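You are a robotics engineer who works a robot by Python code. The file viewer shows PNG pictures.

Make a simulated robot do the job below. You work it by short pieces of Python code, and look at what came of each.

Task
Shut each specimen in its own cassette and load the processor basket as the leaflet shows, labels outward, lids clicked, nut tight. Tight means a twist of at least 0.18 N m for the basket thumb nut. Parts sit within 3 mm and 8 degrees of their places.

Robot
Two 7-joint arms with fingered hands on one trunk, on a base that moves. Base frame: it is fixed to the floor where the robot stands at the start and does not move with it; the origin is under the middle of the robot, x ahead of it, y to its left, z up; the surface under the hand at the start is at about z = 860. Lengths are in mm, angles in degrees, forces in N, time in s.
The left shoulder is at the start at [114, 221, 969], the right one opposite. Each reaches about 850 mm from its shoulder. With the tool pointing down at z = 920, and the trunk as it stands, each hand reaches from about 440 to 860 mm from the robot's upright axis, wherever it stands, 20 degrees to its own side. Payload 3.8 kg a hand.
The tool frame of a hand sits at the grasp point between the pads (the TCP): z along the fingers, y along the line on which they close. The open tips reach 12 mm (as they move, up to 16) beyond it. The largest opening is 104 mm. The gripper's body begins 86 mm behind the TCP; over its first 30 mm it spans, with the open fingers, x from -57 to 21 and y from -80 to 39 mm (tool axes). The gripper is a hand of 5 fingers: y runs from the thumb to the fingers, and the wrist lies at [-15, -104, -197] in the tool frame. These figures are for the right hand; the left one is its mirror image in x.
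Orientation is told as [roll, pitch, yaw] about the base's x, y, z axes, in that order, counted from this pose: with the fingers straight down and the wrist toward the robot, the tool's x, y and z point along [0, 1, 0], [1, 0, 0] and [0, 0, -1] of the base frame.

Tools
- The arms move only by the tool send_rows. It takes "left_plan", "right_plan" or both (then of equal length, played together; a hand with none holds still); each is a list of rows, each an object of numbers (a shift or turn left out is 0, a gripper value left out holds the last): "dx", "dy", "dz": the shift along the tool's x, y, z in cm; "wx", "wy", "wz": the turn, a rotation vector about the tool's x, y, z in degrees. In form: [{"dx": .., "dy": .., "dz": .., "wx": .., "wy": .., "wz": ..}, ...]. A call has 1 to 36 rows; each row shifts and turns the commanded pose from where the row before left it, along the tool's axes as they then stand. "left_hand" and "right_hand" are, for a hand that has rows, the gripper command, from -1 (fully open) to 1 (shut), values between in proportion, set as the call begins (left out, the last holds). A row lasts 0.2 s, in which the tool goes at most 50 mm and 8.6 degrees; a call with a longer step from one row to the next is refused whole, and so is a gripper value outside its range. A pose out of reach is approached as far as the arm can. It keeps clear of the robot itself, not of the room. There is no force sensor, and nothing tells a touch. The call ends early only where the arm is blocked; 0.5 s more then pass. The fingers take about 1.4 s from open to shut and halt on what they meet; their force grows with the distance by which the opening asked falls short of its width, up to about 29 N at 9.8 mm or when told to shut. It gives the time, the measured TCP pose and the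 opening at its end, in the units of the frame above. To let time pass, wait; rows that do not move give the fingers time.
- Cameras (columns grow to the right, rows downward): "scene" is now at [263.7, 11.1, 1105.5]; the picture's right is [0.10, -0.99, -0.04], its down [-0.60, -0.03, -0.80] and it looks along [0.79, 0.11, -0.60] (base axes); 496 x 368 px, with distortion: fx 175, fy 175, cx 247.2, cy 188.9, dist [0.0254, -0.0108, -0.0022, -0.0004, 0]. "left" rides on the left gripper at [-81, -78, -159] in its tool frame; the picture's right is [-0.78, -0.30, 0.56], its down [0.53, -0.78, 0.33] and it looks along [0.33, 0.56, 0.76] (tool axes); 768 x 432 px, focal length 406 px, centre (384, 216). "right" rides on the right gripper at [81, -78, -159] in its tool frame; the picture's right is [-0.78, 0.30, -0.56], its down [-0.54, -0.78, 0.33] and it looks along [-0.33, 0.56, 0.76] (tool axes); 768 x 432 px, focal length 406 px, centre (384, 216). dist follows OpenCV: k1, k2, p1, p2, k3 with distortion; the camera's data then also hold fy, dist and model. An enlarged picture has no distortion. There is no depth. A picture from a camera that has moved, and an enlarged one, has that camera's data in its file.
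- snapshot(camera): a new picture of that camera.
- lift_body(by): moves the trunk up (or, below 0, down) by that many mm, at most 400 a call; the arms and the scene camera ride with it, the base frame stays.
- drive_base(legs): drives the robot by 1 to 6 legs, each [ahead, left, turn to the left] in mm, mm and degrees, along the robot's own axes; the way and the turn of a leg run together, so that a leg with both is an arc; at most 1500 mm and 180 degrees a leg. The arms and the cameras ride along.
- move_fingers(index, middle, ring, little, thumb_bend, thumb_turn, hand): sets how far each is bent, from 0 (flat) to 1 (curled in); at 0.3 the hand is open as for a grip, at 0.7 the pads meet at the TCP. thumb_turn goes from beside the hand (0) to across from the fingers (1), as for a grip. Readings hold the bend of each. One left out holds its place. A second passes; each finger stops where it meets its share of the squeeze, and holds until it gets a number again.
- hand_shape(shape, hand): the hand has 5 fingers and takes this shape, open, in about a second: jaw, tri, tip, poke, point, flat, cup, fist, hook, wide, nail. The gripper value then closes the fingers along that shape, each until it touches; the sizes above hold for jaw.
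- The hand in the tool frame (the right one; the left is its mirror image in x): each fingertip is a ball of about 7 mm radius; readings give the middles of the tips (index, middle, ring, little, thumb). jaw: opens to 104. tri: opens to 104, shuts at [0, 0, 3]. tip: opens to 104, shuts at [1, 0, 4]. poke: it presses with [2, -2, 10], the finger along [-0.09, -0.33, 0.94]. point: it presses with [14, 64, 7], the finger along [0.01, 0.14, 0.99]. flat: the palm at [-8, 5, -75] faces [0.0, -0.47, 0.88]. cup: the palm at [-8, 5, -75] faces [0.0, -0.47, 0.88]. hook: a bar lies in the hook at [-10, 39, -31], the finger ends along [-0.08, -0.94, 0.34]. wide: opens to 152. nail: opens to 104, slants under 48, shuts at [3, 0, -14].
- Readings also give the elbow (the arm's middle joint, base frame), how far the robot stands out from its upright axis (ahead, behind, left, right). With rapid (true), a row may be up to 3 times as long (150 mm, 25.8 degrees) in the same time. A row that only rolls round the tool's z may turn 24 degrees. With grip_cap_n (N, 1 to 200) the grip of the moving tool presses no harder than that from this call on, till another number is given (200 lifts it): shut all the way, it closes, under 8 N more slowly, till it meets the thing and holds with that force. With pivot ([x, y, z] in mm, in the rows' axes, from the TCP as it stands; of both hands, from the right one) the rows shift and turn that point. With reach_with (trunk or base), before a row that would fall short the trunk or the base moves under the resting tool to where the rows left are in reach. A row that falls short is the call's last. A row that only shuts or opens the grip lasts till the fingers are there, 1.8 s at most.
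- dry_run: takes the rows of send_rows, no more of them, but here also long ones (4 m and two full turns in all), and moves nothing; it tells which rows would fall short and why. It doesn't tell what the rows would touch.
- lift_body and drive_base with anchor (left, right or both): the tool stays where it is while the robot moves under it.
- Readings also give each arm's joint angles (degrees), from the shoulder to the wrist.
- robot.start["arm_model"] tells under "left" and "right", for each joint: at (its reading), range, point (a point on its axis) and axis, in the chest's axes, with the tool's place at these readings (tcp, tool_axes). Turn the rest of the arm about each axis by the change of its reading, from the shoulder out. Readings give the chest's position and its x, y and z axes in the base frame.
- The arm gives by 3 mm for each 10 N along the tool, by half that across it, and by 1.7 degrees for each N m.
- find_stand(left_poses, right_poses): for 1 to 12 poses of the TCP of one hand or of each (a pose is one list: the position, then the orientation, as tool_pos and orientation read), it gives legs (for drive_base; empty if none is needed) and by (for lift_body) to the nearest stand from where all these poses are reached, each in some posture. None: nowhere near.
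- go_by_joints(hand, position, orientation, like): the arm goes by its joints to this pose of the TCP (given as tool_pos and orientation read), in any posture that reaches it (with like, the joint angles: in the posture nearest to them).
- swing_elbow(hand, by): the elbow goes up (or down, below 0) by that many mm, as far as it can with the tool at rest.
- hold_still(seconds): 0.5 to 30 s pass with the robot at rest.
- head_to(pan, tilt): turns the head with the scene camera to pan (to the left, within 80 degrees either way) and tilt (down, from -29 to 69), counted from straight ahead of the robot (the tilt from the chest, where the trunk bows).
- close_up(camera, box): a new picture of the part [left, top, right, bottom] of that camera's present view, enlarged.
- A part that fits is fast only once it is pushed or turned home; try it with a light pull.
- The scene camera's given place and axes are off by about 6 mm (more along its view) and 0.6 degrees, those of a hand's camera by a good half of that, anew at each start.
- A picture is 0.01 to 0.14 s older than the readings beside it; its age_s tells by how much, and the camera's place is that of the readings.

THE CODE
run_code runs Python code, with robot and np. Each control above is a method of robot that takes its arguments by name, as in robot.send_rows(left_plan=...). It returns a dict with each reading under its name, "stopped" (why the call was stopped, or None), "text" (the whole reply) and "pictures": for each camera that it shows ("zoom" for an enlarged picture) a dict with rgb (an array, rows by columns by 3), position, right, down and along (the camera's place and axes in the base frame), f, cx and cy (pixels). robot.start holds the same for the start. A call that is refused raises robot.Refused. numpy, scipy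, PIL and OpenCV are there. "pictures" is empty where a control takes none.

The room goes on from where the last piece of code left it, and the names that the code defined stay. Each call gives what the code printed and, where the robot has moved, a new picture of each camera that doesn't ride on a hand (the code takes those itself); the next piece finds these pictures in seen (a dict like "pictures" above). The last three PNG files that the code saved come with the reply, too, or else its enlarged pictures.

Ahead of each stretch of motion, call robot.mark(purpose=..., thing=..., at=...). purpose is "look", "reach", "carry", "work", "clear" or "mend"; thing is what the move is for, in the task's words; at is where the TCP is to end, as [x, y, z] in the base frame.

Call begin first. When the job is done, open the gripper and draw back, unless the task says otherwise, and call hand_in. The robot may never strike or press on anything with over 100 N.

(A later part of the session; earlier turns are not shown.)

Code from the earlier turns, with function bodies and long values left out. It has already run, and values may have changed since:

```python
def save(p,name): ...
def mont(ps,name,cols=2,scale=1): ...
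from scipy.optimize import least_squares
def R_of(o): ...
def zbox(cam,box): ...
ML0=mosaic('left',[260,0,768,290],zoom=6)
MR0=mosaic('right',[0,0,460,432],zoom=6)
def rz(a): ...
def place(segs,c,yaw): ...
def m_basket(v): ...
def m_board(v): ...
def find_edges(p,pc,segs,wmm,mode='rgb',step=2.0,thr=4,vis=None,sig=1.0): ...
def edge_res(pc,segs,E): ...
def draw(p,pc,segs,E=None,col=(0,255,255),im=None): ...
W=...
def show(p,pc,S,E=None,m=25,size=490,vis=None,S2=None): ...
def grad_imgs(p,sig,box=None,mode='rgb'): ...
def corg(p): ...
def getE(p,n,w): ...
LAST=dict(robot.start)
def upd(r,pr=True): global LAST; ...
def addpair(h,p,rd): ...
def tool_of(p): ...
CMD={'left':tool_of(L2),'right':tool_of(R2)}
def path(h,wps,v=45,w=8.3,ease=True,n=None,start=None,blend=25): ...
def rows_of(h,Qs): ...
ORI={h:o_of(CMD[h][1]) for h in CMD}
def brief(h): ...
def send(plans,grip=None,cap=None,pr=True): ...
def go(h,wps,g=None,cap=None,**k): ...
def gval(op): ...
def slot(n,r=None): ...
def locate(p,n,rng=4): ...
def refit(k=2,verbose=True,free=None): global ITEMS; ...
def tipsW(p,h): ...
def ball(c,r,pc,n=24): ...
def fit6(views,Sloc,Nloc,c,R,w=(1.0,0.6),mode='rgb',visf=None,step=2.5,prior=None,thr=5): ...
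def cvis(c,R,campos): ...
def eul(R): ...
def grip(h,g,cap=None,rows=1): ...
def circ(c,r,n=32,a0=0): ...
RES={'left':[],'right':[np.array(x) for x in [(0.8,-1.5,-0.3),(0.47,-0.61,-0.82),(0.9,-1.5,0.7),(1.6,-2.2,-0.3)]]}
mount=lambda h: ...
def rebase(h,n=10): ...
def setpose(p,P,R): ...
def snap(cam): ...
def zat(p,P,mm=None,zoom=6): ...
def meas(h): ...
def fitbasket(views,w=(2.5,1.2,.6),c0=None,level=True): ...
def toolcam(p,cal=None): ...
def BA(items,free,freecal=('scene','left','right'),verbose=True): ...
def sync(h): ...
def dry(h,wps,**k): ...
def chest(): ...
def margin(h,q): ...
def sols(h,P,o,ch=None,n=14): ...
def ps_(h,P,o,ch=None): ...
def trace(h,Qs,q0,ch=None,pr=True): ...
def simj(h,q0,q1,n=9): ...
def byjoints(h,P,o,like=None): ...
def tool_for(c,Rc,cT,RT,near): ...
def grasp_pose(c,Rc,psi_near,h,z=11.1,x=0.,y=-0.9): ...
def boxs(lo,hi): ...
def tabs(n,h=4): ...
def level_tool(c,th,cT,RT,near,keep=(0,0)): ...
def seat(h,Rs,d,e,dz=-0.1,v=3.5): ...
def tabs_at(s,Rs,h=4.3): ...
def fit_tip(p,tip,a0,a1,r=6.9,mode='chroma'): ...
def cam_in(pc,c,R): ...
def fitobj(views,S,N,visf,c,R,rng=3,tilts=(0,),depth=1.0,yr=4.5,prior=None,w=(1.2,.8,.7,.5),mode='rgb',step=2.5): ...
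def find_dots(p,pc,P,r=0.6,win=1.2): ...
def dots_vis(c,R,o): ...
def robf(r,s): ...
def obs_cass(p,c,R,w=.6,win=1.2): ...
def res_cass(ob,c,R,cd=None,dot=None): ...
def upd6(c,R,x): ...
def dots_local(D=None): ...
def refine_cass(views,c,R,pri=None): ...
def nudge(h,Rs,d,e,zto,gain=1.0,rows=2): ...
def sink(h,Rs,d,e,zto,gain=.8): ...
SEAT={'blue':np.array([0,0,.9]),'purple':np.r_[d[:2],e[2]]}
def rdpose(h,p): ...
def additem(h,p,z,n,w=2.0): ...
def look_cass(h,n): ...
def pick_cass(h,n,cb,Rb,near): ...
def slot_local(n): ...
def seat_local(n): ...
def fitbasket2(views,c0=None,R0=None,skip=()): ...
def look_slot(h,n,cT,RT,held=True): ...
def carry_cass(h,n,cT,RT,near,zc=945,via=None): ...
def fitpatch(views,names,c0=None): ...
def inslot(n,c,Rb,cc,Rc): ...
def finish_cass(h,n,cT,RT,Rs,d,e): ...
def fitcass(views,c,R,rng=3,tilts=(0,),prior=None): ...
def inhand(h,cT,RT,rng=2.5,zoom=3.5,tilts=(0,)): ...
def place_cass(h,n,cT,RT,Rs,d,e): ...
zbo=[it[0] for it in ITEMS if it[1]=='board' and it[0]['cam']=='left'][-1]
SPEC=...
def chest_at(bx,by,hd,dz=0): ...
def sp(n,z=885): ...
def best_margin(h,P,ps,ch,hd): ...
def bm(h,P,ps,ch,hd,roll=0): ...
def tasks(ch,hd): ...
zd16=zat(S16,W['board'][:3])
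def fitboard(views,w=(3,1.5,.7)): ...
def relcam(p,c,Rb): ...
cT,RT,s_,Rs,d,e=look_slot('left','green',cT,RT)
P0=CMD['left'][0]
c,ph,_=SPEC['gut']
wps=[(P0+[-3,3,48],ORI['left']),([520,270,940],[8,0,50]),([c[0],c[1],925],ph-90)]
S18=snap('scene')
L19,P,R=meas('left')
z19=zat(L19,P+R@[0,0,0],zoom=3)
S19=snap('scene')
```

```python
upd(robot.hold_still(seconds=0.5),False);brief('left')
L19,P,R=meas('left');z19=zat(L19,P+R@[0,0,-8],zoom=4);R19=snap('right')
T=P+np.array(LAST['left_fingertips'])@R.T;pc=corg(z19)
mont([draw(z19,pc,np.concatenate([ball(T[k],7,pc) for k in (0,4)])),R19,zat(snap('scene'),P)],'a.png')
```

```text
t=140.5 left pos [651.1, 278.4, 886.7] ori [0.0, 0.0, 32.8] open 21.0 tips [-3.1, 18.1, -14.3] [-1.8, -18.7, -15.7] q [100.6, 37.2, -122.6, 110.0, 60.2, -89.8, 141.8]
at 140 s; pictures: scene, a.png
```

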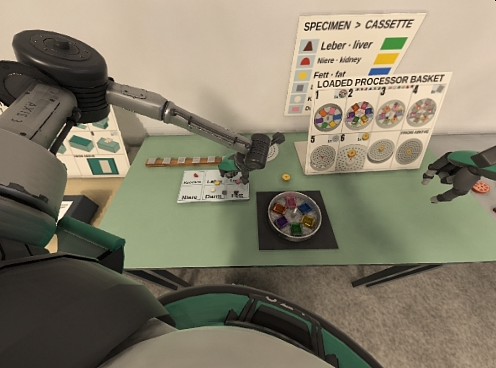

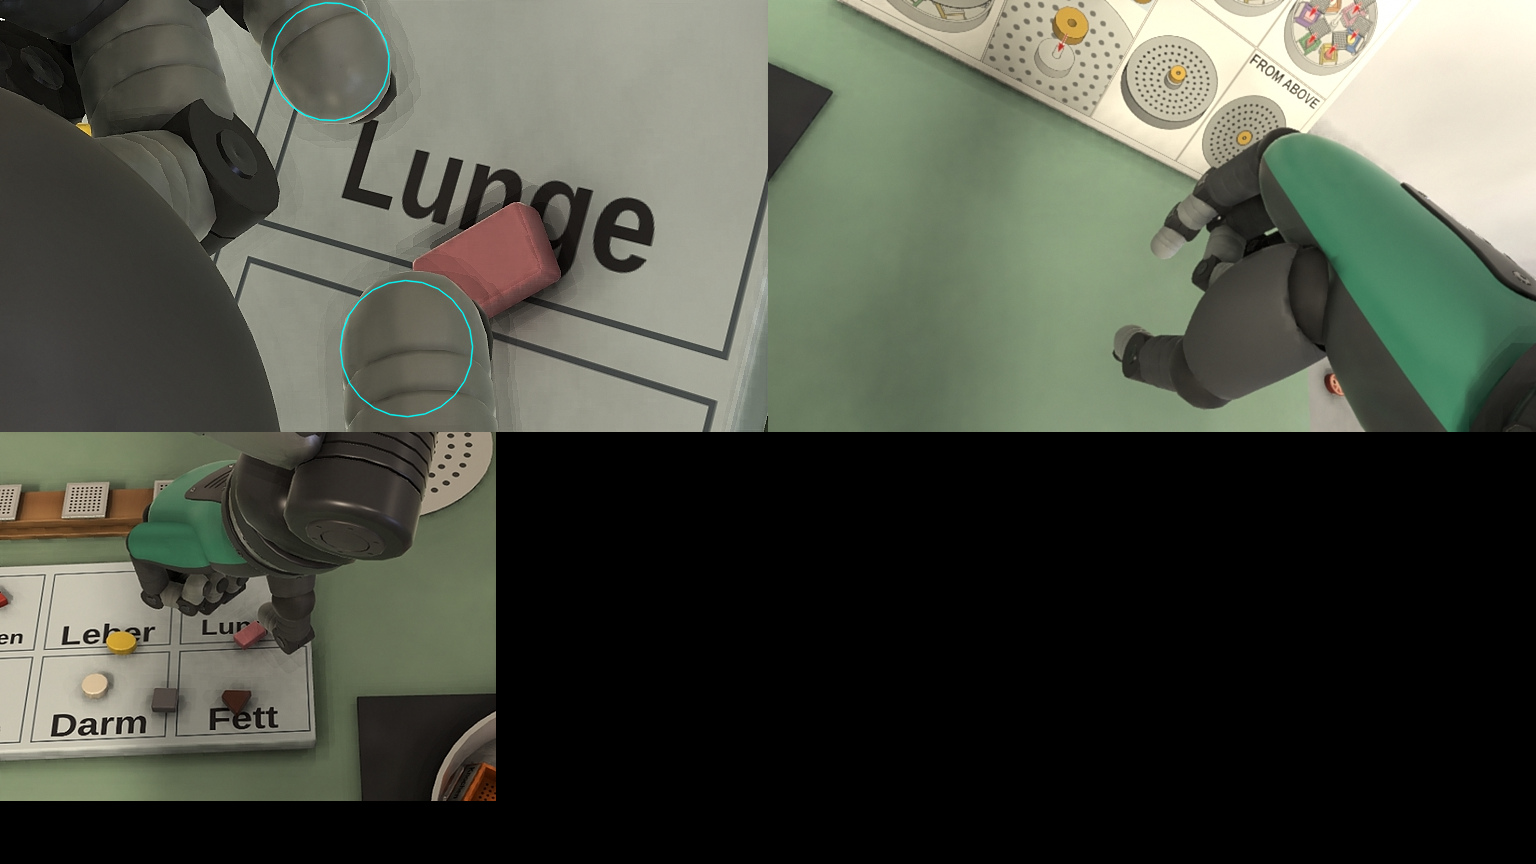

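```python
def ell(a,b,t0,t1,n): t=np.radians(np.linspace(t0,t1,n));return np.c_[a*np.cos(t),b*np.sin(t)]
POLY={'gut':np.array([[8.5,5],[-8.5,5],[-8.5,-5],[8.5,-5.]]),'lung':np.array([[7.4,6.3],[-7.4,6.3],[-7.4,-6.3],[7.4,-6.3]]),'bone':ell(7.3,7.3,0,360,17)[:-1],
      'fat':ell(9,6.6,0,360,17)[:-1],'kidney':ell(9.3,10,180,360,9)+[0,5],'liver':np.array([[8.4,6.7],[-8.4,6.7],[-2.3,-6.7],[2.3,-6.7]])}
def prism(poly,h,z0=0,inset=.1):
    S=[];N=[];n=len(poly)
    for k in range(n):
        a,b=poly[k],poly[(k+1)%n];t=(b-a)/np.linalg.norm(b-a);nn=[t[1],-t[0],0];a2,b2=a+(b-a)*inset,b-(b-a)*inset
        S+=[[[*a2,z0+h],[*b2,z0+h]],[[*a2,z0],[*b2,z0]]];N+=[[[0,0,1],nn],[[0,0,-1],nn]]
    return np.array(S,float),np.array(N,float)
def silh(S,N):
    def vf(c,R,o):
        v=o-(S@R.T+c).mean(1);v/=np.linalg.norm(v,axis=1,keepdims=True);cc=np.einsum('kij,kj->ki',N@R.T,v)
        return (cc.max(1)>.08)&(cc.min(1)<-.02)
    return vf
def fitspec(views,n,c,yaw,rng=2,prior=(5,5,.03,.03,.03,8),yr=6):
    S,N=prism(POLY[n],5.0);return fitobj(views,S,N,silh(S,N),c,rz(yaw),rng=rng,yr=yr,prior=list(prior),w=(1.2,.8,.6),step=1.2)
ims=[];zd_=W['board'][2]
for n,(c_,ph_,cas) in SPEC.items():
    cc,Rc,i=fitspec([ML0,zd16],n,[*c_,zd_],ph_);print(n,cc,eul(Rc)[2],c_,ph_,round(i['inl'],2),round(i['med'],2));ims.append(i['ims'][0])
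    SPEC[n]=(cc[:2],ph_+((eul(Rc)[2]-ph_+180)%360-180) if n!='bone' else ph_,cas)
mont(ims,'a.png',cols=3)
def board_off(p,around):
    z=zat(p,[*around[:2],zd_],zoom=2);c,Rb,ib=fitboard([z]);b=W['board']
    print('board seen off by',c-b[:3],eul(Rb)-[0,0,b[3]],'n',ib['n'],'inl',round(ib['inl'],2),ib['sd'][:3])
    return lambda X:c+Rb@rz(b[3]).T@(np.array(X,float)-b[:3]),eul(Rb)[2]-b[3]
f_,dyaw=board_off(L19,SPEC['gut'][0]);print(f_([*SPEC['gut'][0],zd_]))
```

```text
gut [649.45 279.   870.88] 122.48938694973533 [649.3, 279.0] 122.5 0.5 0.19
liver [604.92 294.47 870.88] 144.40044446879517 [603.8, 293.3] 144.3 0.6 0.14
lung [611.36 332.96 870.88] -11.851708859689925 [612, 332.5] -10 0.55 0.15
bone [629.31 370.81 870.88] 46.04973419766581 [629.3, 370.7] 50.6 0.59 0.15
fat [658.11 353.49 870.88] 63.89678433000952 [657.7, 354] 57 0.47 0.22
kidney [708.99 428.86 870.88] -147.79905734395976 [708.8, 428.5] 212.8 0.57 0.14
board seen off by [-1.13 -0.41  1.47] [-0.04  0.1  -0.3 ] n 49 inl 0.94 [0.12 0.17 0.24]
[647.88 278.63 872.41]
at 140 s; pictures: a.png
```

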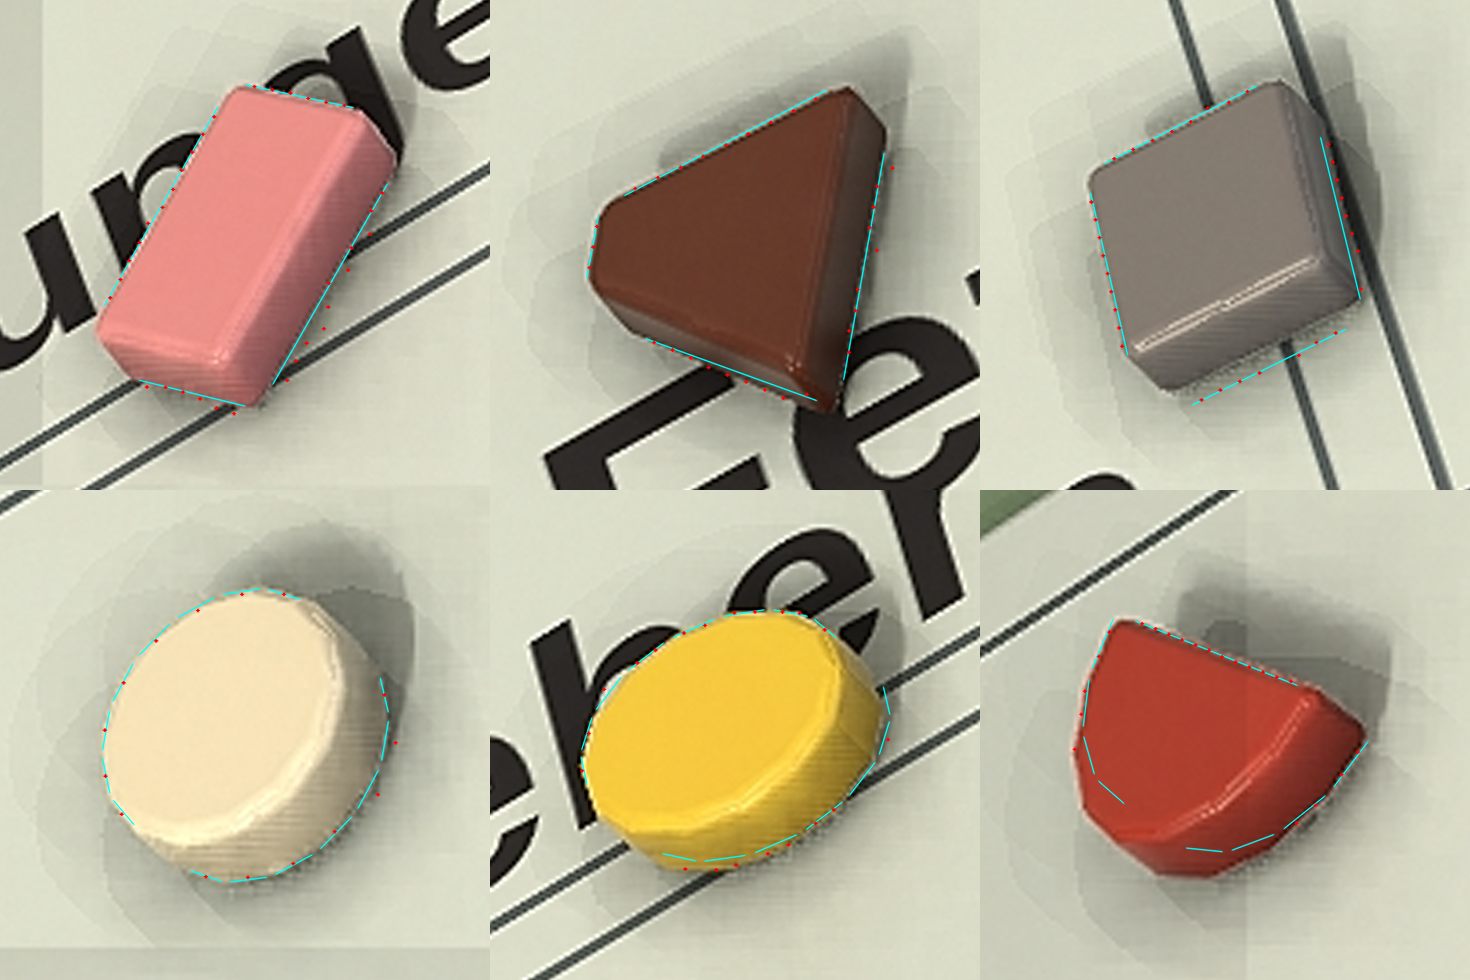

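```python
MODE={'gut':'chroma','liver':'chroma','lung':'rgb','bone':'chroma','fat':'chroma','kidney':'chroma'}
POLY['kidney']=ell(9.3,11.3,180,360,9)+[0,5.65]
SPEC['kidney']=(np.array([708.7,429.3]),212.5,'yellow');SPEC['lung']=(np.array([611.9,332.8]),-10.5,'pink');POLY['lung']=POLY['lung']*[14/14.8,1]
ims=[]
for n,(c_,ph_,cas) in SPEC.items():
    views=[ML0]+([MR0] if n in('gut','liver','fat') else [])+([zbo] if n in ('liver','lung','bone') else [])
    x=np.r_[c_,ph_,1,1.]
    for w in (1.3,.9,.6):
        O=[]
        for p in views:
            pc=corg(p);S,N=prism(POLY[n]*x[3:5],5.);vis=silh(S,N)(np.r_[x[:2],zd_],rz(x[2]),pc['position'])
            O.append((pc,find_edges(p,pc,place(S,[*x[:2],zd_],x[2]),w,MODE[n],step=1.0,thr=2.5,vis=vis)))
        x0=x.copy()
        x=least_squares(lambda x:np.concatenate([robf(edge_res(pc,place(prism(POLY[n]*x[3:5],5.)[0],[*x[:2],zd_],x[2]),E),.12)/.15 for pc,E in O]+[(x-x0)/[3,3,10,.1,.1]]),x).x
    POLY[n]=POLY[n]*x[3:5];SPEC[n]=(x[:2],x[2] if n!='bone' else ph_,cas);print(n,x,np.ptp(POLY[n],axis=0))
    S,N=prism(POLY[n],5.);ims.append(show(ML0,O[0][0],place(S,[*x[:2],zd_],x[2]),O[0][1],vis=silh(S,N)(np.r_[x[:2],zd_],rz(x[2]),O[0][0]['position'])))
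mont(ims,'a.png',cols=3,scale=.7)
```

```text
gut [649.34 279.05 122.29   1.01   0.98] [17.12  9.8 ]
liver [604.85 294.46 143.66   0.96   0.98] [16.18 13.17]
lung [611.88 332.67 -11.79   0.96   1.04] [13.42 13.11]
bone [629.36 370.94  52.77   1.     1.01] [14.58 14.78]
fat [658.09 354.    68.     0.98   1.1 ] [17.61 14.48]
kidney [708.43 429.57 212.98   0.97   1.04] [18.07 11.74]
at 140 s; pictures: a.png
```

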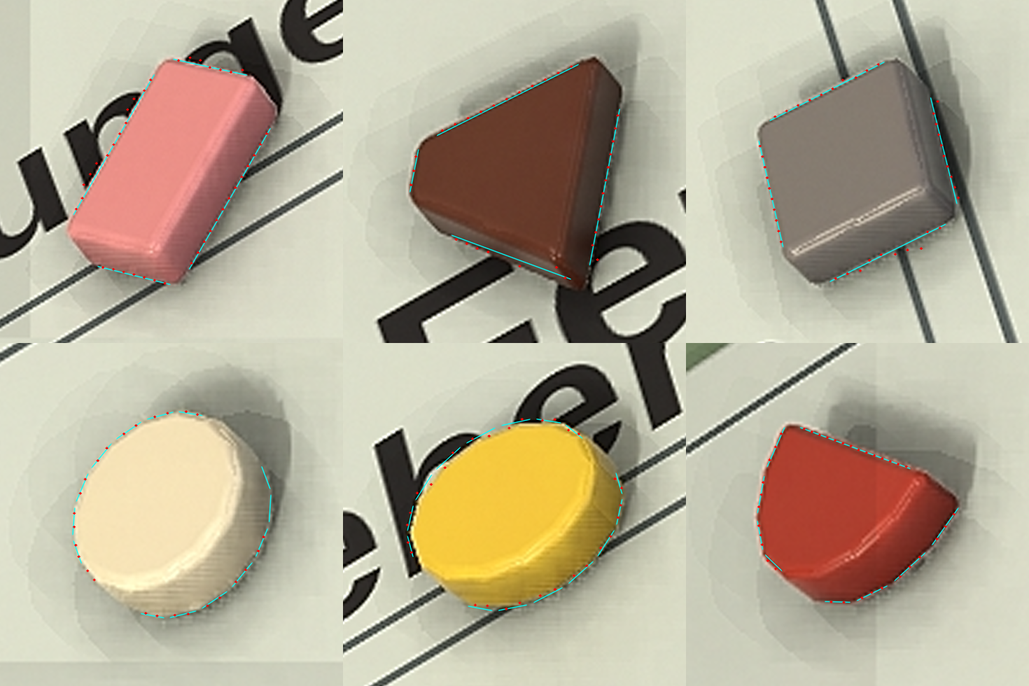

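```python
NAILC=np.array([-2.5,-0.3])
def spec_target(n,f_,ps,gain=.6,zn=-6.6):
    c,ph,_=SPEC[n];X=np.array([*c,zd_]);Xa=X+(f_(X)-X)*gain;R=R_of([0,0,ps])
    return Xa-R@[*NAILC,zn]
ps=SPEC['gut'][1]-90;tgt=spec_target('gut',f_,ps);print(tgt)
go('left',[(tgt,ps)],v=9)
L20,P,R=meas('left');f_,dyaw=board_off(L20,SPEC['gut'][0]);print('specimen in tool',R.T@(f_([*SPEC['gut'][0],zd_])-P),RES['left'][-2:])
mont([zat(L20,P+R@[-2,0,-9],zoom=4),zat(snap('scene'),P)],'a.png')
```

```text
[647.32 281.1  865.2 ]
t=141.6 left pos [649.4, 280.4, 864.4] ori [0.1, -0.1, 32.2] open 21.2 tips [-3.1, 18.1, -14.3] [-2.7, -18.8, -14.5] q [97.6, 36.2, -123.6, 108.4, 57.5, -88.0, 142.9]
board seen off by [-2.71 -3.8   0.33] [-0.08  0.11  0.19] n 23 inl 0.91 [0.17 0.42 0.47]
specimen in tool [-4.74 -3.49 -6.12] [array([ 1.87,  0.17, -1.2 ]), array([ 2.08, -0.7 , -0.8 ])]
at 142 s; pictures: scene, a.png
```

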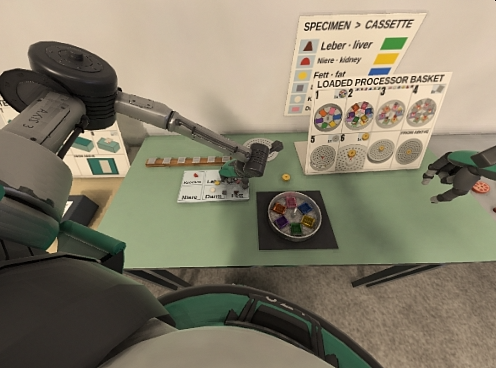

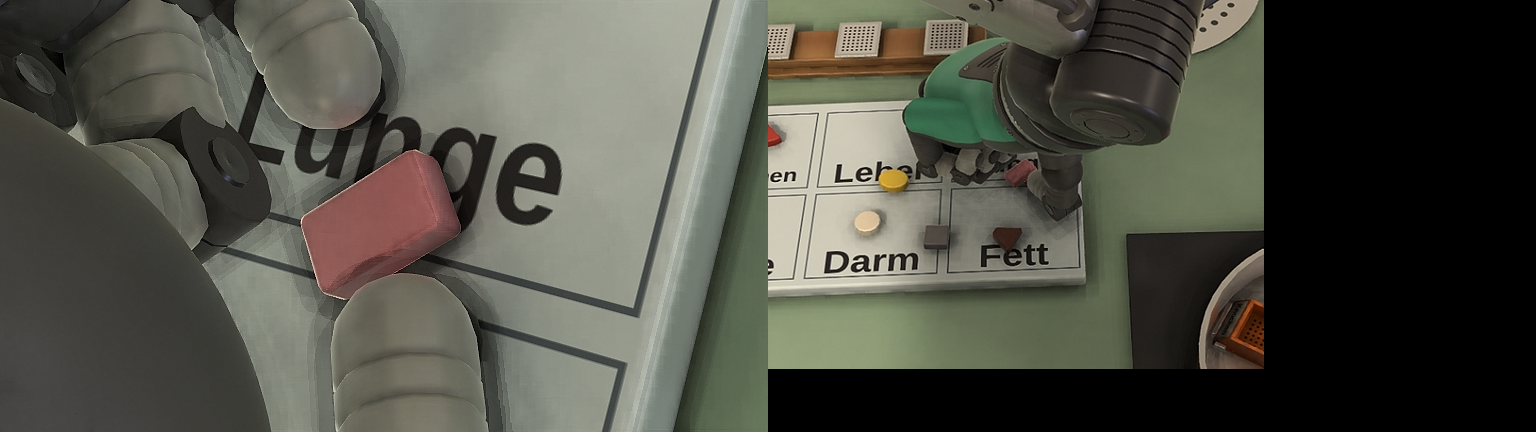

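```python
def fitboard(views,w=(1.6,1.0,.6),c0=None,rng=4):
    b=W['board'];S=m_board(np.r_[0,0,0,0,b[4:]]);N=np.tile([[0,0,1.],[0,0,1.]],(len(S),1,1));c0=b[:3] if c0 is None else c0
    best=None
    for off in ([0,0,0],[2,0,0],[-2,0,0],[0,2,0],[0,-2,0]):
        o=fit6(views,S,N,c0+np.array(off),rz(b[3]),w=w,mode='line',step=3,prior=[8,8,3,.2,.2,1],visf=lambda *a:np.ones(len(S),bool))
        if best is None or o[2]['n']*o[2]['inl']>best[2]['n']*best[2]['inl']+2: best=o
    return best
def zb_(p,box):
    z=zbox(p['cam'],box);z['cam']=p['cam'];z['grp']=p['grp']
    for k in ('position','right','down','along'): z[k]=p[k]
    return z
def board_off(p):
    h=p['cam'];zs=[zb_(p,[340,0,724,216]),zb_(p,[384,216,768,432])];b=W['board']
    c,Rb,ib=fitboard(zs,c0=b[:3]-np.mean(RES[h][-2:],0))
    print('board seen off by',c-b[:3],eul(Rb)-[0,0,b[3]],'n',ib['n'],'inl',round(ib['inl'],2),ib['sd'][:3])
    return lambda X:c+Rb@rz(b[3]).T@(np.array(X,float)-b[:3]),eul(Rb)[2]-b[3]
def see_spec(p,n,c,yaw,prior=(5,5,.05,.05,.05,8),rng=2.5):
    z=zat(p,np.array(c)+[0,0,2],zoom=5);S,N=prism(POLY[n],5.0)
    cc,Rc,i=fitobj([z],S,N,silh(S,N),c,rz(yaw),rng=rng,yr=4.5,prior=list(prior),w=(1.2,.8,.6),step=1.0,mode=MODE[n]);see_spec.last=(z,i);return cc,eul(Rc)[2],i
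f_,dyaw=board_off(L20);X=f_([*SPEC['gut'][0],zd_]);print('specimen in tool',R.T@(X-P))
cc,yw,i=see_spec(L20,'gut',X,SPEC['gut'][1]);print(R.T@(cc-P),yw,i['inl']);mont(i['ims'],'a.png',cols=1)
```

```text
board seen off by [-1.76  0.19  1.13] [-0.09  0.13 -0.05] n 66 inl 1.0 [0.21 0.18 0.36]
specimen in tool [-1.67 -0.83 -6.94]
[-1.33 -1.11 -6.94] 122.28956068544448 0.868421052631579
at 142 s; pictures: a.png
```

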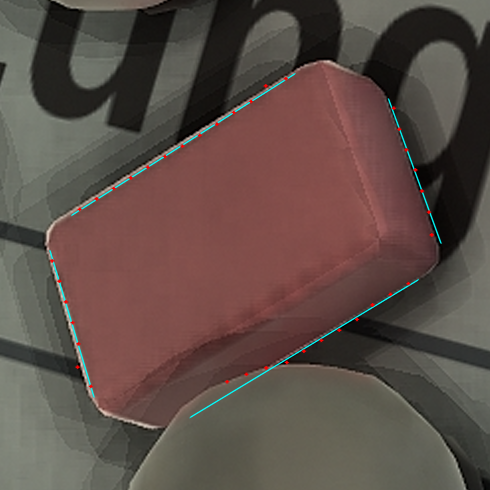

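```python
P,R=CMD['left'];q=np.r_[P+[0,0,-.6],ORI['left']]
send({'left':[q]*5},{'left':1},cap=4)
L21,P,R=meas('left');zA=zb_(L21,[320,220,480,310])
robot.mark(purpose='carry',thing='gut specimen',at=[468,174,876])
go('left',[(P+[0,0,16],ORI['left'])],v=8,ease=False)
L22,P,R=meas('left');zB=zb_(L22,[320,220,480,310])
mont([zA,zB],'a.png')
```

```text
t=143.5 left pos [647.7, 280.6, 864.2] ori [0.0, -0.1, 32.1] open 5.7 tips [-4.1, 8.9, -12.5] [-2.9, -13.2, -14.1] q [97.6, 36.3, -123.5, 108.5, 57.5, -88.1, 143.0]
t=144.4 left pos [648.3, 280.0, 878.8] ori [0.1, 0.0, 32.2] open 5.4 tips [-4.1, 8.9, -12.5] [-2.9, -13.2, -14.1] q [99.0, 37.4, -122.5, 110.1, 58.6, -89.5, 142.1]
at 144 s; pictures: scene, a.png
```

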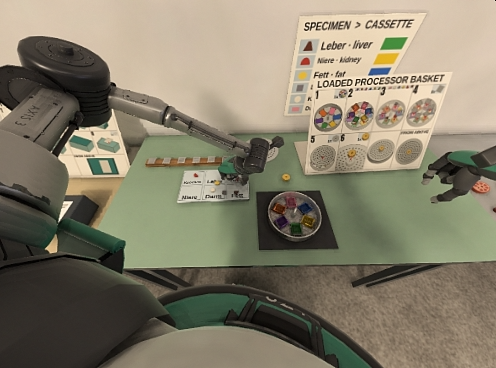

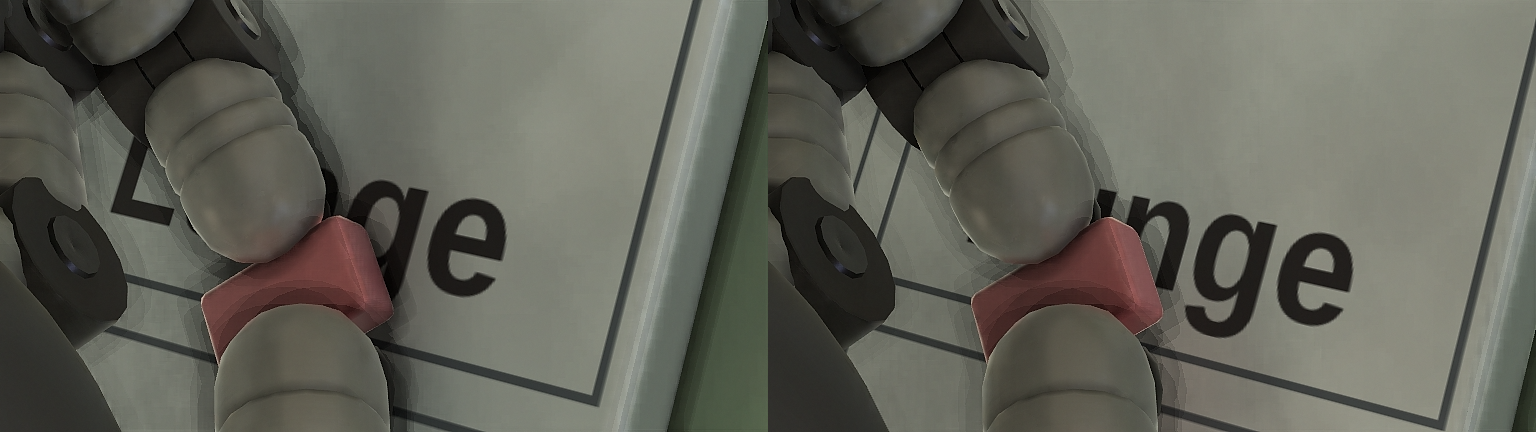

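```python
def held_spec(n,sT,syaw):
    """pose of the held specimen in the tool frame: centre of its base, and its yaw less the tool's"""
    p,P,R=meas('left');cc,yw,i=see_spec(p,n,P+R@sT,ORI['left'][2]+syaw,rng=2.5)
    s2=R.T@(cc-P);y2=syaw+((yw-ORI['left'][2]-syaw+180)%360-180);print('held',n,s2,round(y2,1),'inl',round(i['inl'],2),i['n']);held_spec.p=p;return s2,y2
def cass_pose(n):
    b=W['basket'];cl,Rl=seat_local(n);return b[:3]+rz(b[3])@cl,rz(b[3])@Rl
SHIFT={'liver':-0.6,'kidney':-0.4}
def spec_goal(n,c,Rc,sT,syaw,near,h):
    X=c+Rc@[-4.5,SHIFT.get(n,0),12+h];ps=eul(Rc)[2]-syaw
    per=360 if n in ('liver','kidney') else 180;ps+=per*round((near-ps)/per)
    return X-R_of([0,0,ps])@sT,ps
def carry_spec(n,sT,syaw,near,zc=925):
    Pt,ps=spec_goal(n,*cass_pose(SPEC[n][2]),sT,syaw,near,5);P0=CMD['left'][0];o0=ORI['left'][2]
    robot.mark(purpose='carry',thing=n+' specimen',at=[round(float(x)) for x in Pt-[0,0,4]])
    go('left',[([P0[0],P0[1],zc],o0),([Pt[0],Pt[1],zc],ps),(Pt+[0,0,6],ps),(Pt,ps)],blend=18,v=40)
def see_cass(p,n):
    z1_=zat(p,cass_pose(n)[0]+[0,0,8],zoom=3.5);z2_=zat(p,W['basket'][:3],mm=150)
    c,Rb,ib=fitbasket2([z1_,z2_]);cl,Rl=seat_local(n);print('basket seen off by',c-W['basket'][:3],eul(Rb),'inl',round(ib['inl'],2),'res',RES[p['cam']][-2:])
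    see_cass.last=(z1_,z2_,ib);return c+Rb@cl,Rb@Rl
sT,syaw=held_spec('gut',np.array([-1.5,-2,-7.3]),90.);ims=list(see_spec.last[1]['ims'])
carry_spec('gut',sT,syaw,20)
sT,syaw=held_spec('gut',sT,syaw);cc,Rc=see_cass(held_spec.p,'purple');P,R=CMD['left']
print('specimen in cassette',Rc.T@(P+R@sT-cc),ORI['left'][2]+syaw-eul(Rc)[2])
mont(ims+see_spec.last[1]['ims']+[see_cass.last[0],see_cass.last[2]['ims'][1]],'a.png')
```

```text
held gut [-2.35 -2.2  -7.3 ] 89.0 inl 0.88 25
t=146.7 left pos [470.0, 177.8, 877.2] ori [-0.2, 0.0, 22.0] open 5.1 tips [-4.1, 8.9, -12.5] [-2.9, -13.2, -14.1] q [92.7, 9.5, -116.5, 111.8, 64.6, -100.2, 158.9]
held gut [-2.44 -2.22 -7.3 ] 87.5 inl 0.77 26
basket seen off by [-2.09 -1.21  1.06] [ 0.09  0.24 -9.39] inl 0.72 res [array([ 3.1 ,  1.69, -0.56]), array([ 0.14,  1.3 , -1.62])]
specimen in cassette [-4.14 -2.3  15.79] -1.4318103157751523
at 147 s; pictures: scene, a.png
```

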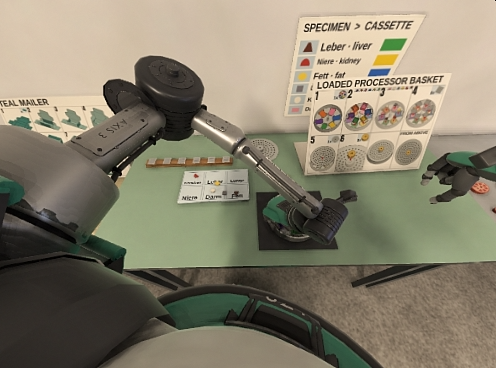

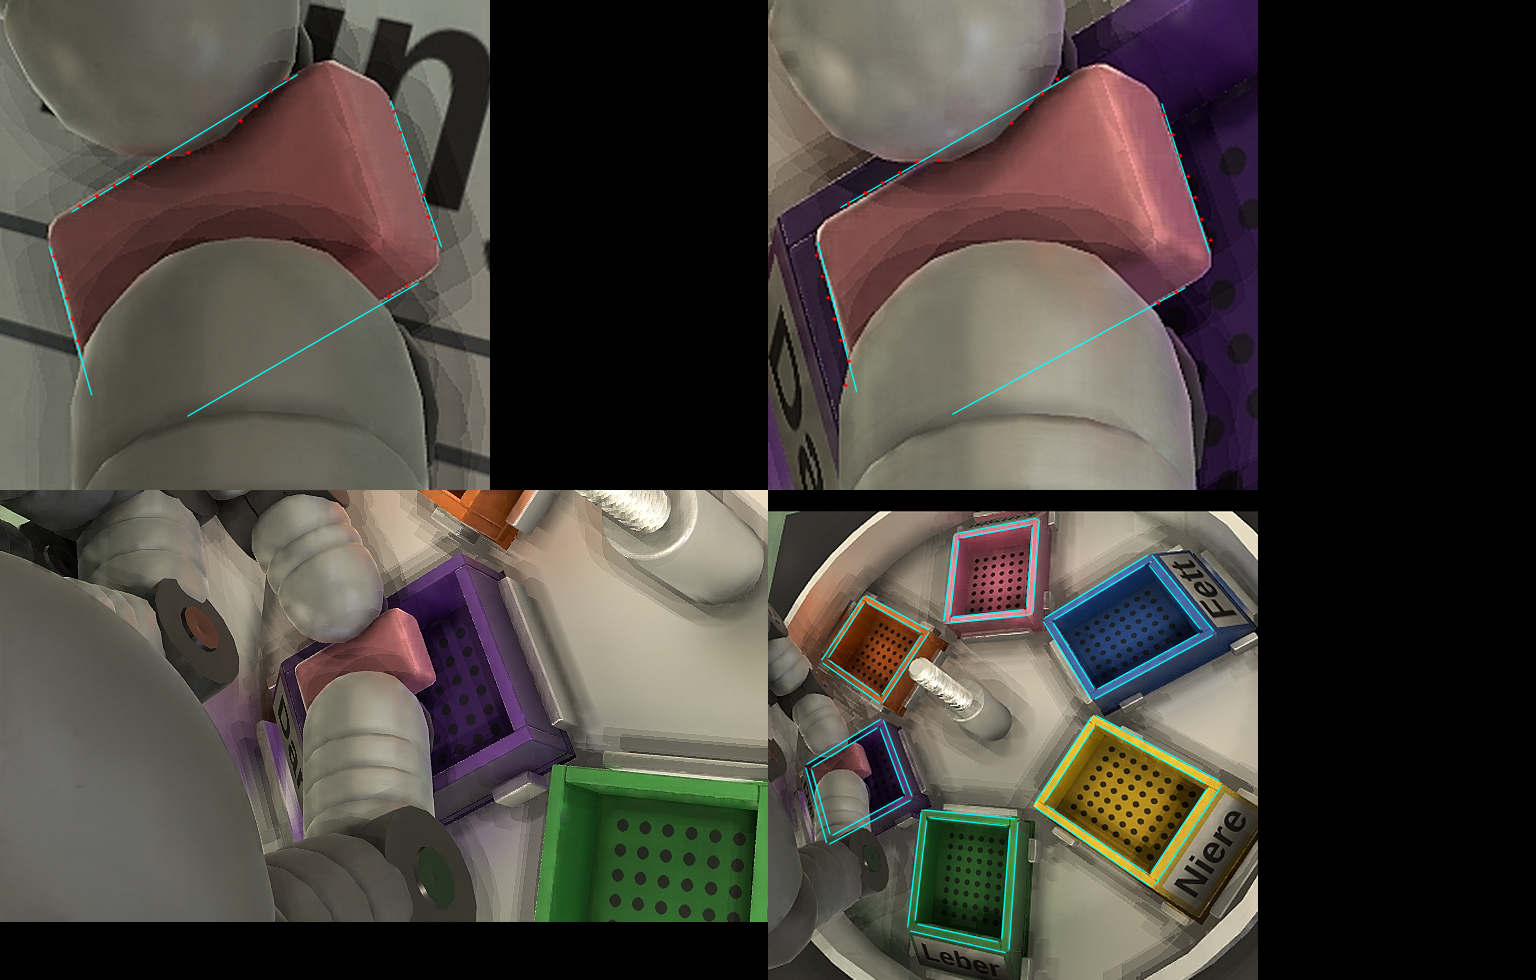

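```python
def drop_spec(n,sT,syaw,cc,Rc,h=1.2,gain=.8):
    P,R=CMD['left'];Pt,ps=spec_goal(n,cc,Rc,sT,syaw,ORI['left'][2],h)
    Pt[:2]=P[:2]+(Pt[:2]-P[:2])*gain
    go('left',[(Pt,ps)],v=3)
    robot.mark(purpose='clear',thing=n+' specimen',at=[round(float(x)) for x in Pt+[0,0,45]])
    grip('left',gval(np.ptp(POLY[n][:,1])+9),rows=1)
def check_spec(n):
    p,P,R=meas('left');cc,Rc=see_cass(p,SPEC[n][2]);X=cc+Rc@[-4.5,SHIFT.get(n,0),2]
    z=see_cass.last[0];pc=corg(z);S,N=prism(POLY[n],5.)
    im=show(z,pc,place(S,X,eul(Rc)[2]),m=60,size=600);return p,im,z
drop_spec('gut',sT,syaw,cc,Rc)
p,im,z=check_spec('gut');mont([z,im],'a.png')
```

```text
t=147.4 left pos [469.2, 176.8, 875.9] ori [-0.1, 0.0, 23.2] open 5.1 tips [-4.1, 8.9, -12.5] [-2.9, -13.2, -14.1] q [92.1, 8.9, -116.2, 111.0, 65.1, -100.8, 160.0]
t=148.6 left pos [469.3, 176.8, 876.0] ori [-0.2, 0.0, 23.2] open 18.9 tips [-2.5, 17.0, -12.9] [-3.1, -18.8, -15.3] q [92.1, 9.0, -116.2, 111.1, 65.1, -100.8, 160.0]
basket seen off by [-1.3  -1.1   0.34] [ 0.09  0.28 -9.26] inl 0.71 res [array([1.28, 1.05, 0.58]), array([ 1.13,  1.2 , -0.23])]
at 149 s; pictures: scene, a.png
```

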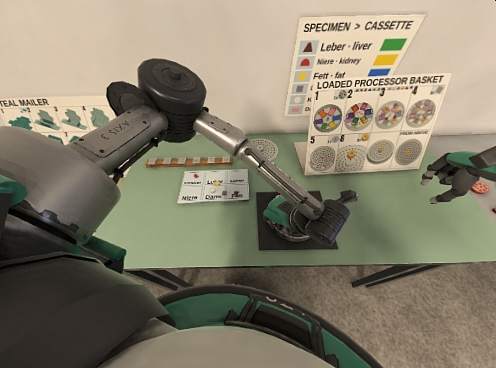

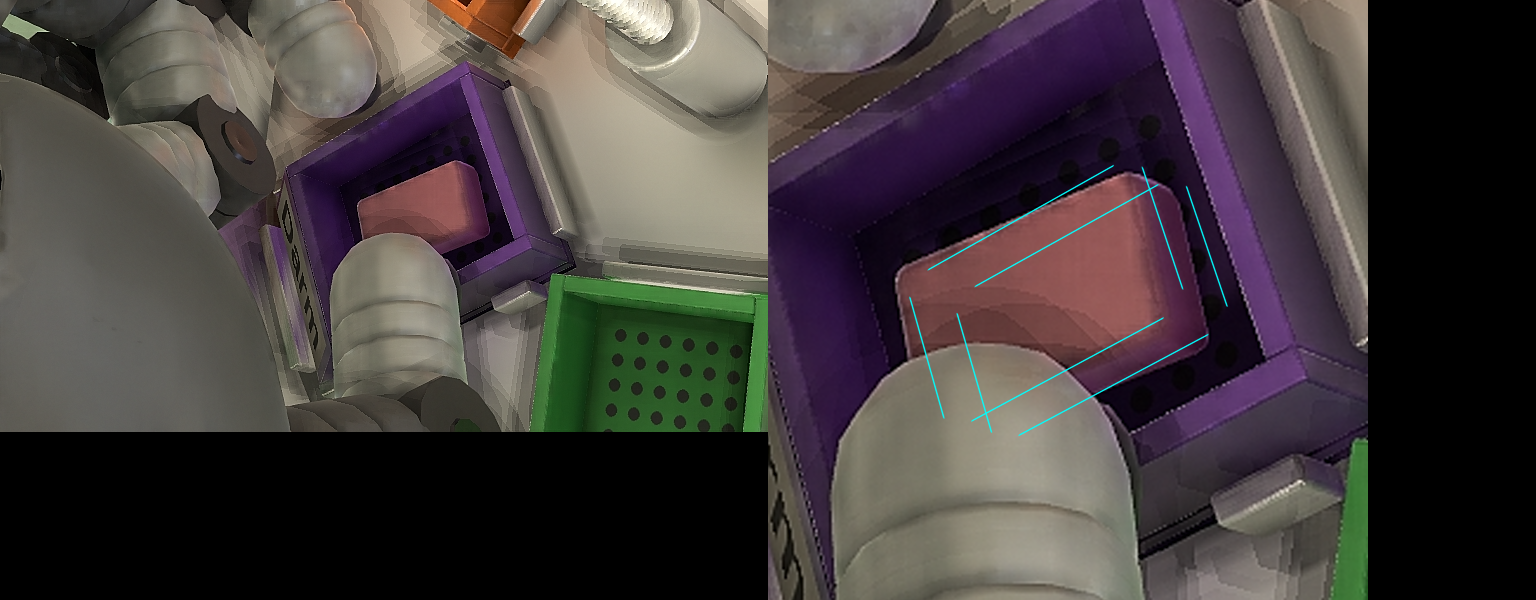

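```python
def check_spec(n,p=None):
    if p is None: p,P,R=meas('left')
    cc,Rc=see_cass(p,SPEC[n][2]);X=cc+Rc@[-4.5,0,2];yaw=eul(Rc)[2]
    z=zat(p,X+[0,0,3],zoom=5);S,N=prism(POLY[n],5.);vf=silh(S,N)
    top=lambda c,R,o:vf(c,R,o)
    c2,R2,i=fitobj([z],S,N,top,X,rz(yaw),rng=4,yr=15,prior=[5,5,.05,.05,.05,8],w=(1.0,.7,.5),step=1.0,mode='rgb')
    d=Rc.T@(c2-X);a=(eul(R2)[2]-yaw+180)%360-180;print('RESULT',n,'off',d[:2],'turn',round(a,1),'inl',round(i['inl'],2),i['n'])
    mont([see_cass.last[0],i['ims'][0]],'a.png');return d,a
check_spec('gut')
```

```text
basket seen off by [-1.3  -1.1   0.34] [ 0.09  0.28 -9.26] inl 0.71 res [array([1.28, 1.05, 0.58]), array([ 1.13,  1.2 , -0.23])]
RESULT gut off [ 1.19 -0.15] turn -6.6 inl 0.97 32
at 149 s; pictures: a.png
```

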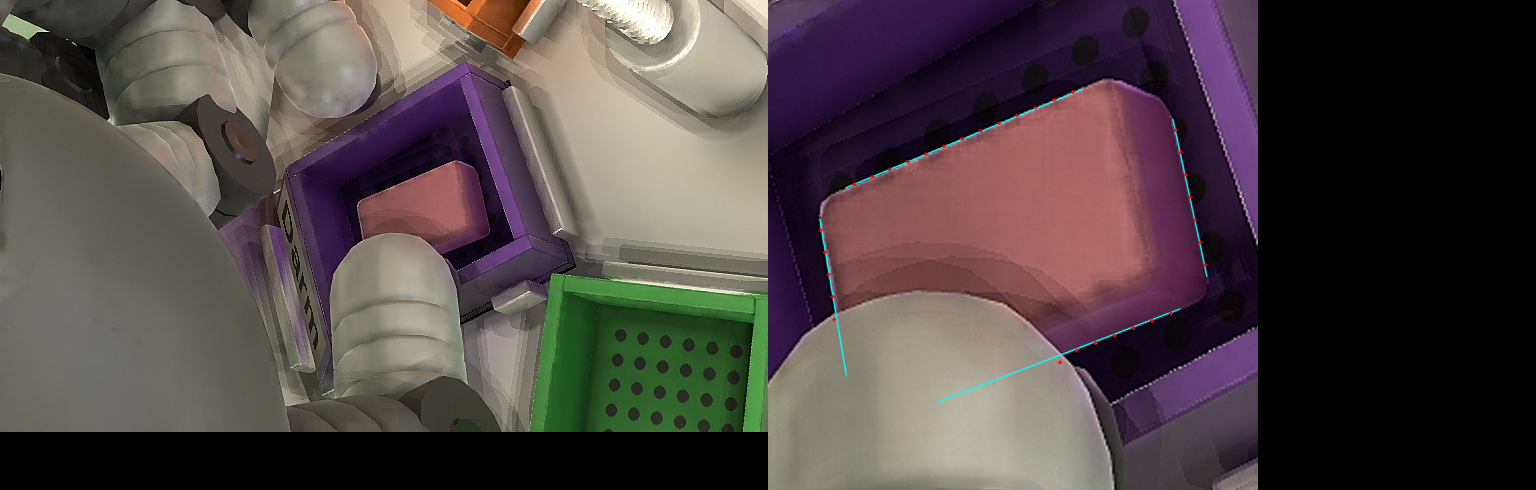

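```python
import inspect
print(NAILC,zd_,W)
dry('left',[([468,175.6,925],23.4),([629.4,370.9,925],-39.4),([629.4,370.9,890],-39.4)],blend=18,v=40)
```

```text
[-2.5 -0.3] 870.8822496659262 {'basket': array([484.53, 132.28, 869.12,  -9.36,  28.06,  70.03,  28.96]), 'board': array([656.02, 363.01, 870.88,  -8.05,  65.04,  80.  ,  59.59,  73.82]), 'cd': array([41. , 28. , 12. , 11.5,  9.5,  2. ,  2. ]), 'zt': array([860.8]), 'blue': array([ 459.73, -102.19,   88.4 ]), 'pink': array([489.38, 380.6 , 135.26]), 'yellow': array([840.09, 288.3 ,  -3.74]), 'green': array([890.35, 461.62,  46.61]), 'purple': array([ 379.43, -261.34,  126.64]), 'orange': array([501.23, 635.96, 125.35])}
left 11 rows: every row is in reach
at 149 s; pictures: scene
```

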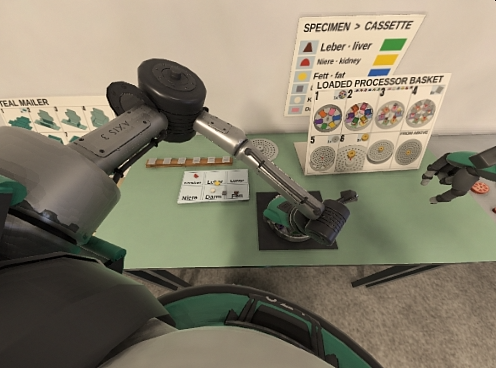

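```python
print(LAST['left_fingertips'])
n='bone';ps=17.;c=SPEC[n][0];P0=CMD['left'][0]
Pt=spec_target(n,lambda X:X,ps)
wps=[([P0[0],P0[1],922],23.4),([Pt[0],Pt[1],922],ps),([Pt[0],Pt[1],890],ps)]
dry('left',wps,blend=18,v=40)
robot.mark(purpose='reach',thing='bone specimen',at=[round(float(x)) for x in Pt])
go('left',wps,g=gval(25),blend=18,v=40)
L,P,R=meas('left');f_,dy=board_off(L)
cc,yw,i=see_spec(L,n,f_([*c,zd_]),0);print(cc,f_([*c,zd_]),i['inl'],i['n'])
cf=SPEC['fat'][0];cc2,yw2,i2=see_spec(L,'fat',f_([*cf,zd_]),62);print(cc2,yw2,f_([*cf,zd_]),i2['inl'],i2['n'])
mont([L,i['ims'][0],i2['ims'][0]],'a.png')
```

```text
[[-2.5, 17.0, -12.9], [8.2, -3.7, -48.1], [24.8, -6.4, -56.8], [37.6, -7.2, -62.5], [-3.1, -18.8, -15.3]]
left 10 rows: every row is in reach
t=151.1 left pos [630.3, 373.4, 888.2] ori [-0.1, 0.2, 17.0] open 25.7 tips [-2.2, 20.1, -14.0] [-2.8, -21.0, -15.3] q [99.9, 65.0, -125.4, 131.3, 38.7, -85.4, 124.8]
board seen off by [-2.55 -1.83  2.05] [ 0.14 -0.13  0.15] n 247 inl 1.0 [0.04 0.03 0.09]
Traceback (most recent call last):
  File "code110", line 20, in see_spec
    cc,Rc,i=fitobj([z],S,N,silh(S,N),c,rz(yaw),rng=rng,yr=4.5,prior=list(prior),w=(1.2,.8,.6),step=1.0,mode=MODE[n]);see_spec.last=(z,i);return cc,eul(Rc)[2],i
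            ~~~~~~^^^^^^^^^^^^^^^^^^^^^^^^^^^^^^^^^^^^^^^^^^^^^^^^^^^^^^^^^^^^^^^^^^^^^^^^^^^^^^^^^^^^^^^^^^^^^^^^^^
  File "code57", line 11, in fitobj
    c2,R2,i=fit6(views,S,N,c+R1@b[1],R1@rz(b[2]),w=w,visf=visf,prior=prior,mode=mode,step=step)
            ~~~~^^^^^^^^^^^^^^^^^^^^^^^^^^^^^^^^^^^^^^^^^^^^^^^^^^^^^^^^^^^^^^^^^^^^^^^^^^^^^^^
  File "code21", line 15, in fit6
    s=least_squares(f,np.zeros(6));c=c+s.x[:3];R=Rot.from_rotvec(np.radians(s.x[3:])).as_matrix()@R
  File "code21", line 12, in f
    r=np.concatenate([edge_res(pc,S,E) for pc,E in Es if len(E)])
ValueError: need at least one array to concatenate
at 151 s; pictures: scene, 584_zoom.png, 585_zoom.png, 586_zoom.png
```

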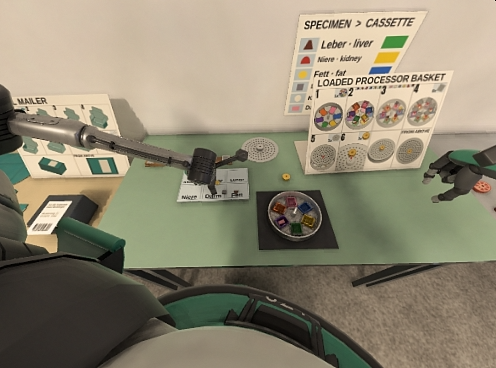

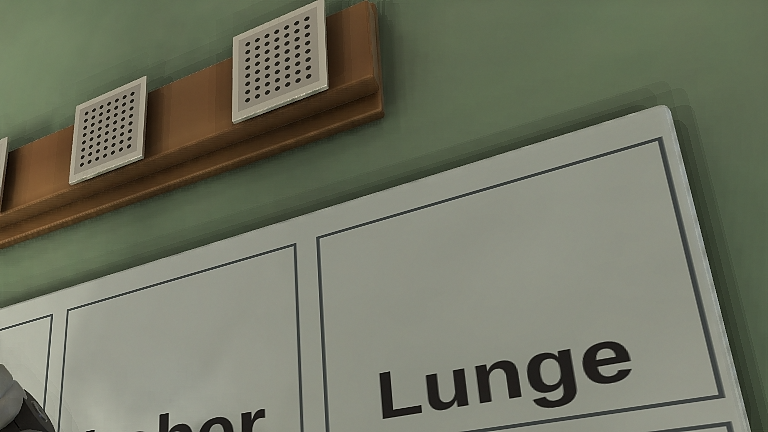

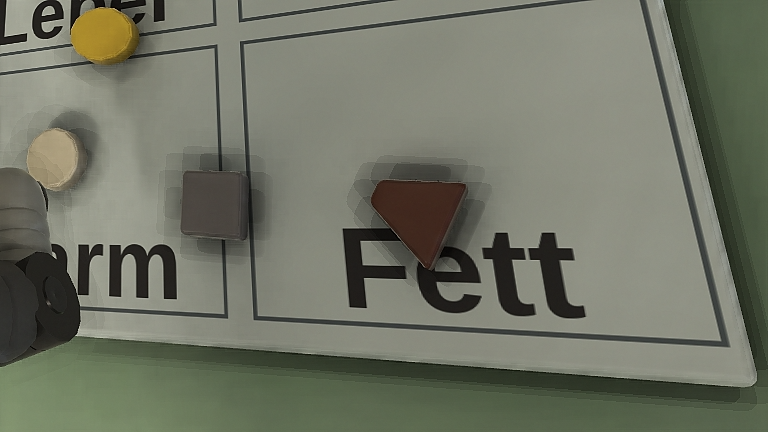

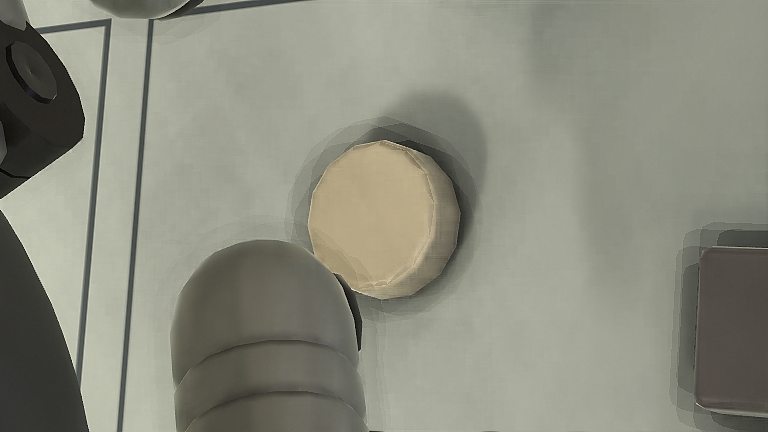

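```python
MODE['bone']='rgb'
ims=[];SEEN={}
for m in ['bone','fat','lung','liver']:
    cm=SPEC[m][0]
    cc,yw,i=see_spec(L,m,f_([*cm,zd_]),SPEC[m][1] if m!='fat' else 62);print(m,cc-f_([*cm,zd_]),round(yw-dy,1),round(i['inl'],2),i['n']);ims.append(i['ims'][0]);SEEN[m]=(cc,yw)
mont(ims,'a.png',2)
print(RES['left'][-2:])
```

```text
bone [-0.35 -0.11  0.  ] 52.7 0.93 30
fat [-0.37 -0.13 -0.  ] 69.1 0.73 30
lung [ 1.32 -0.36 -0.  ] -12.0 0.97 30
liver [-0.03  0.24  0.  ] 143.8 0.77 35
[array([ 2.6 ,  1.56, -2.55]), array([ 1.39, -0.02, -1.8 ])]
at 151 s; pictures: a.png
```

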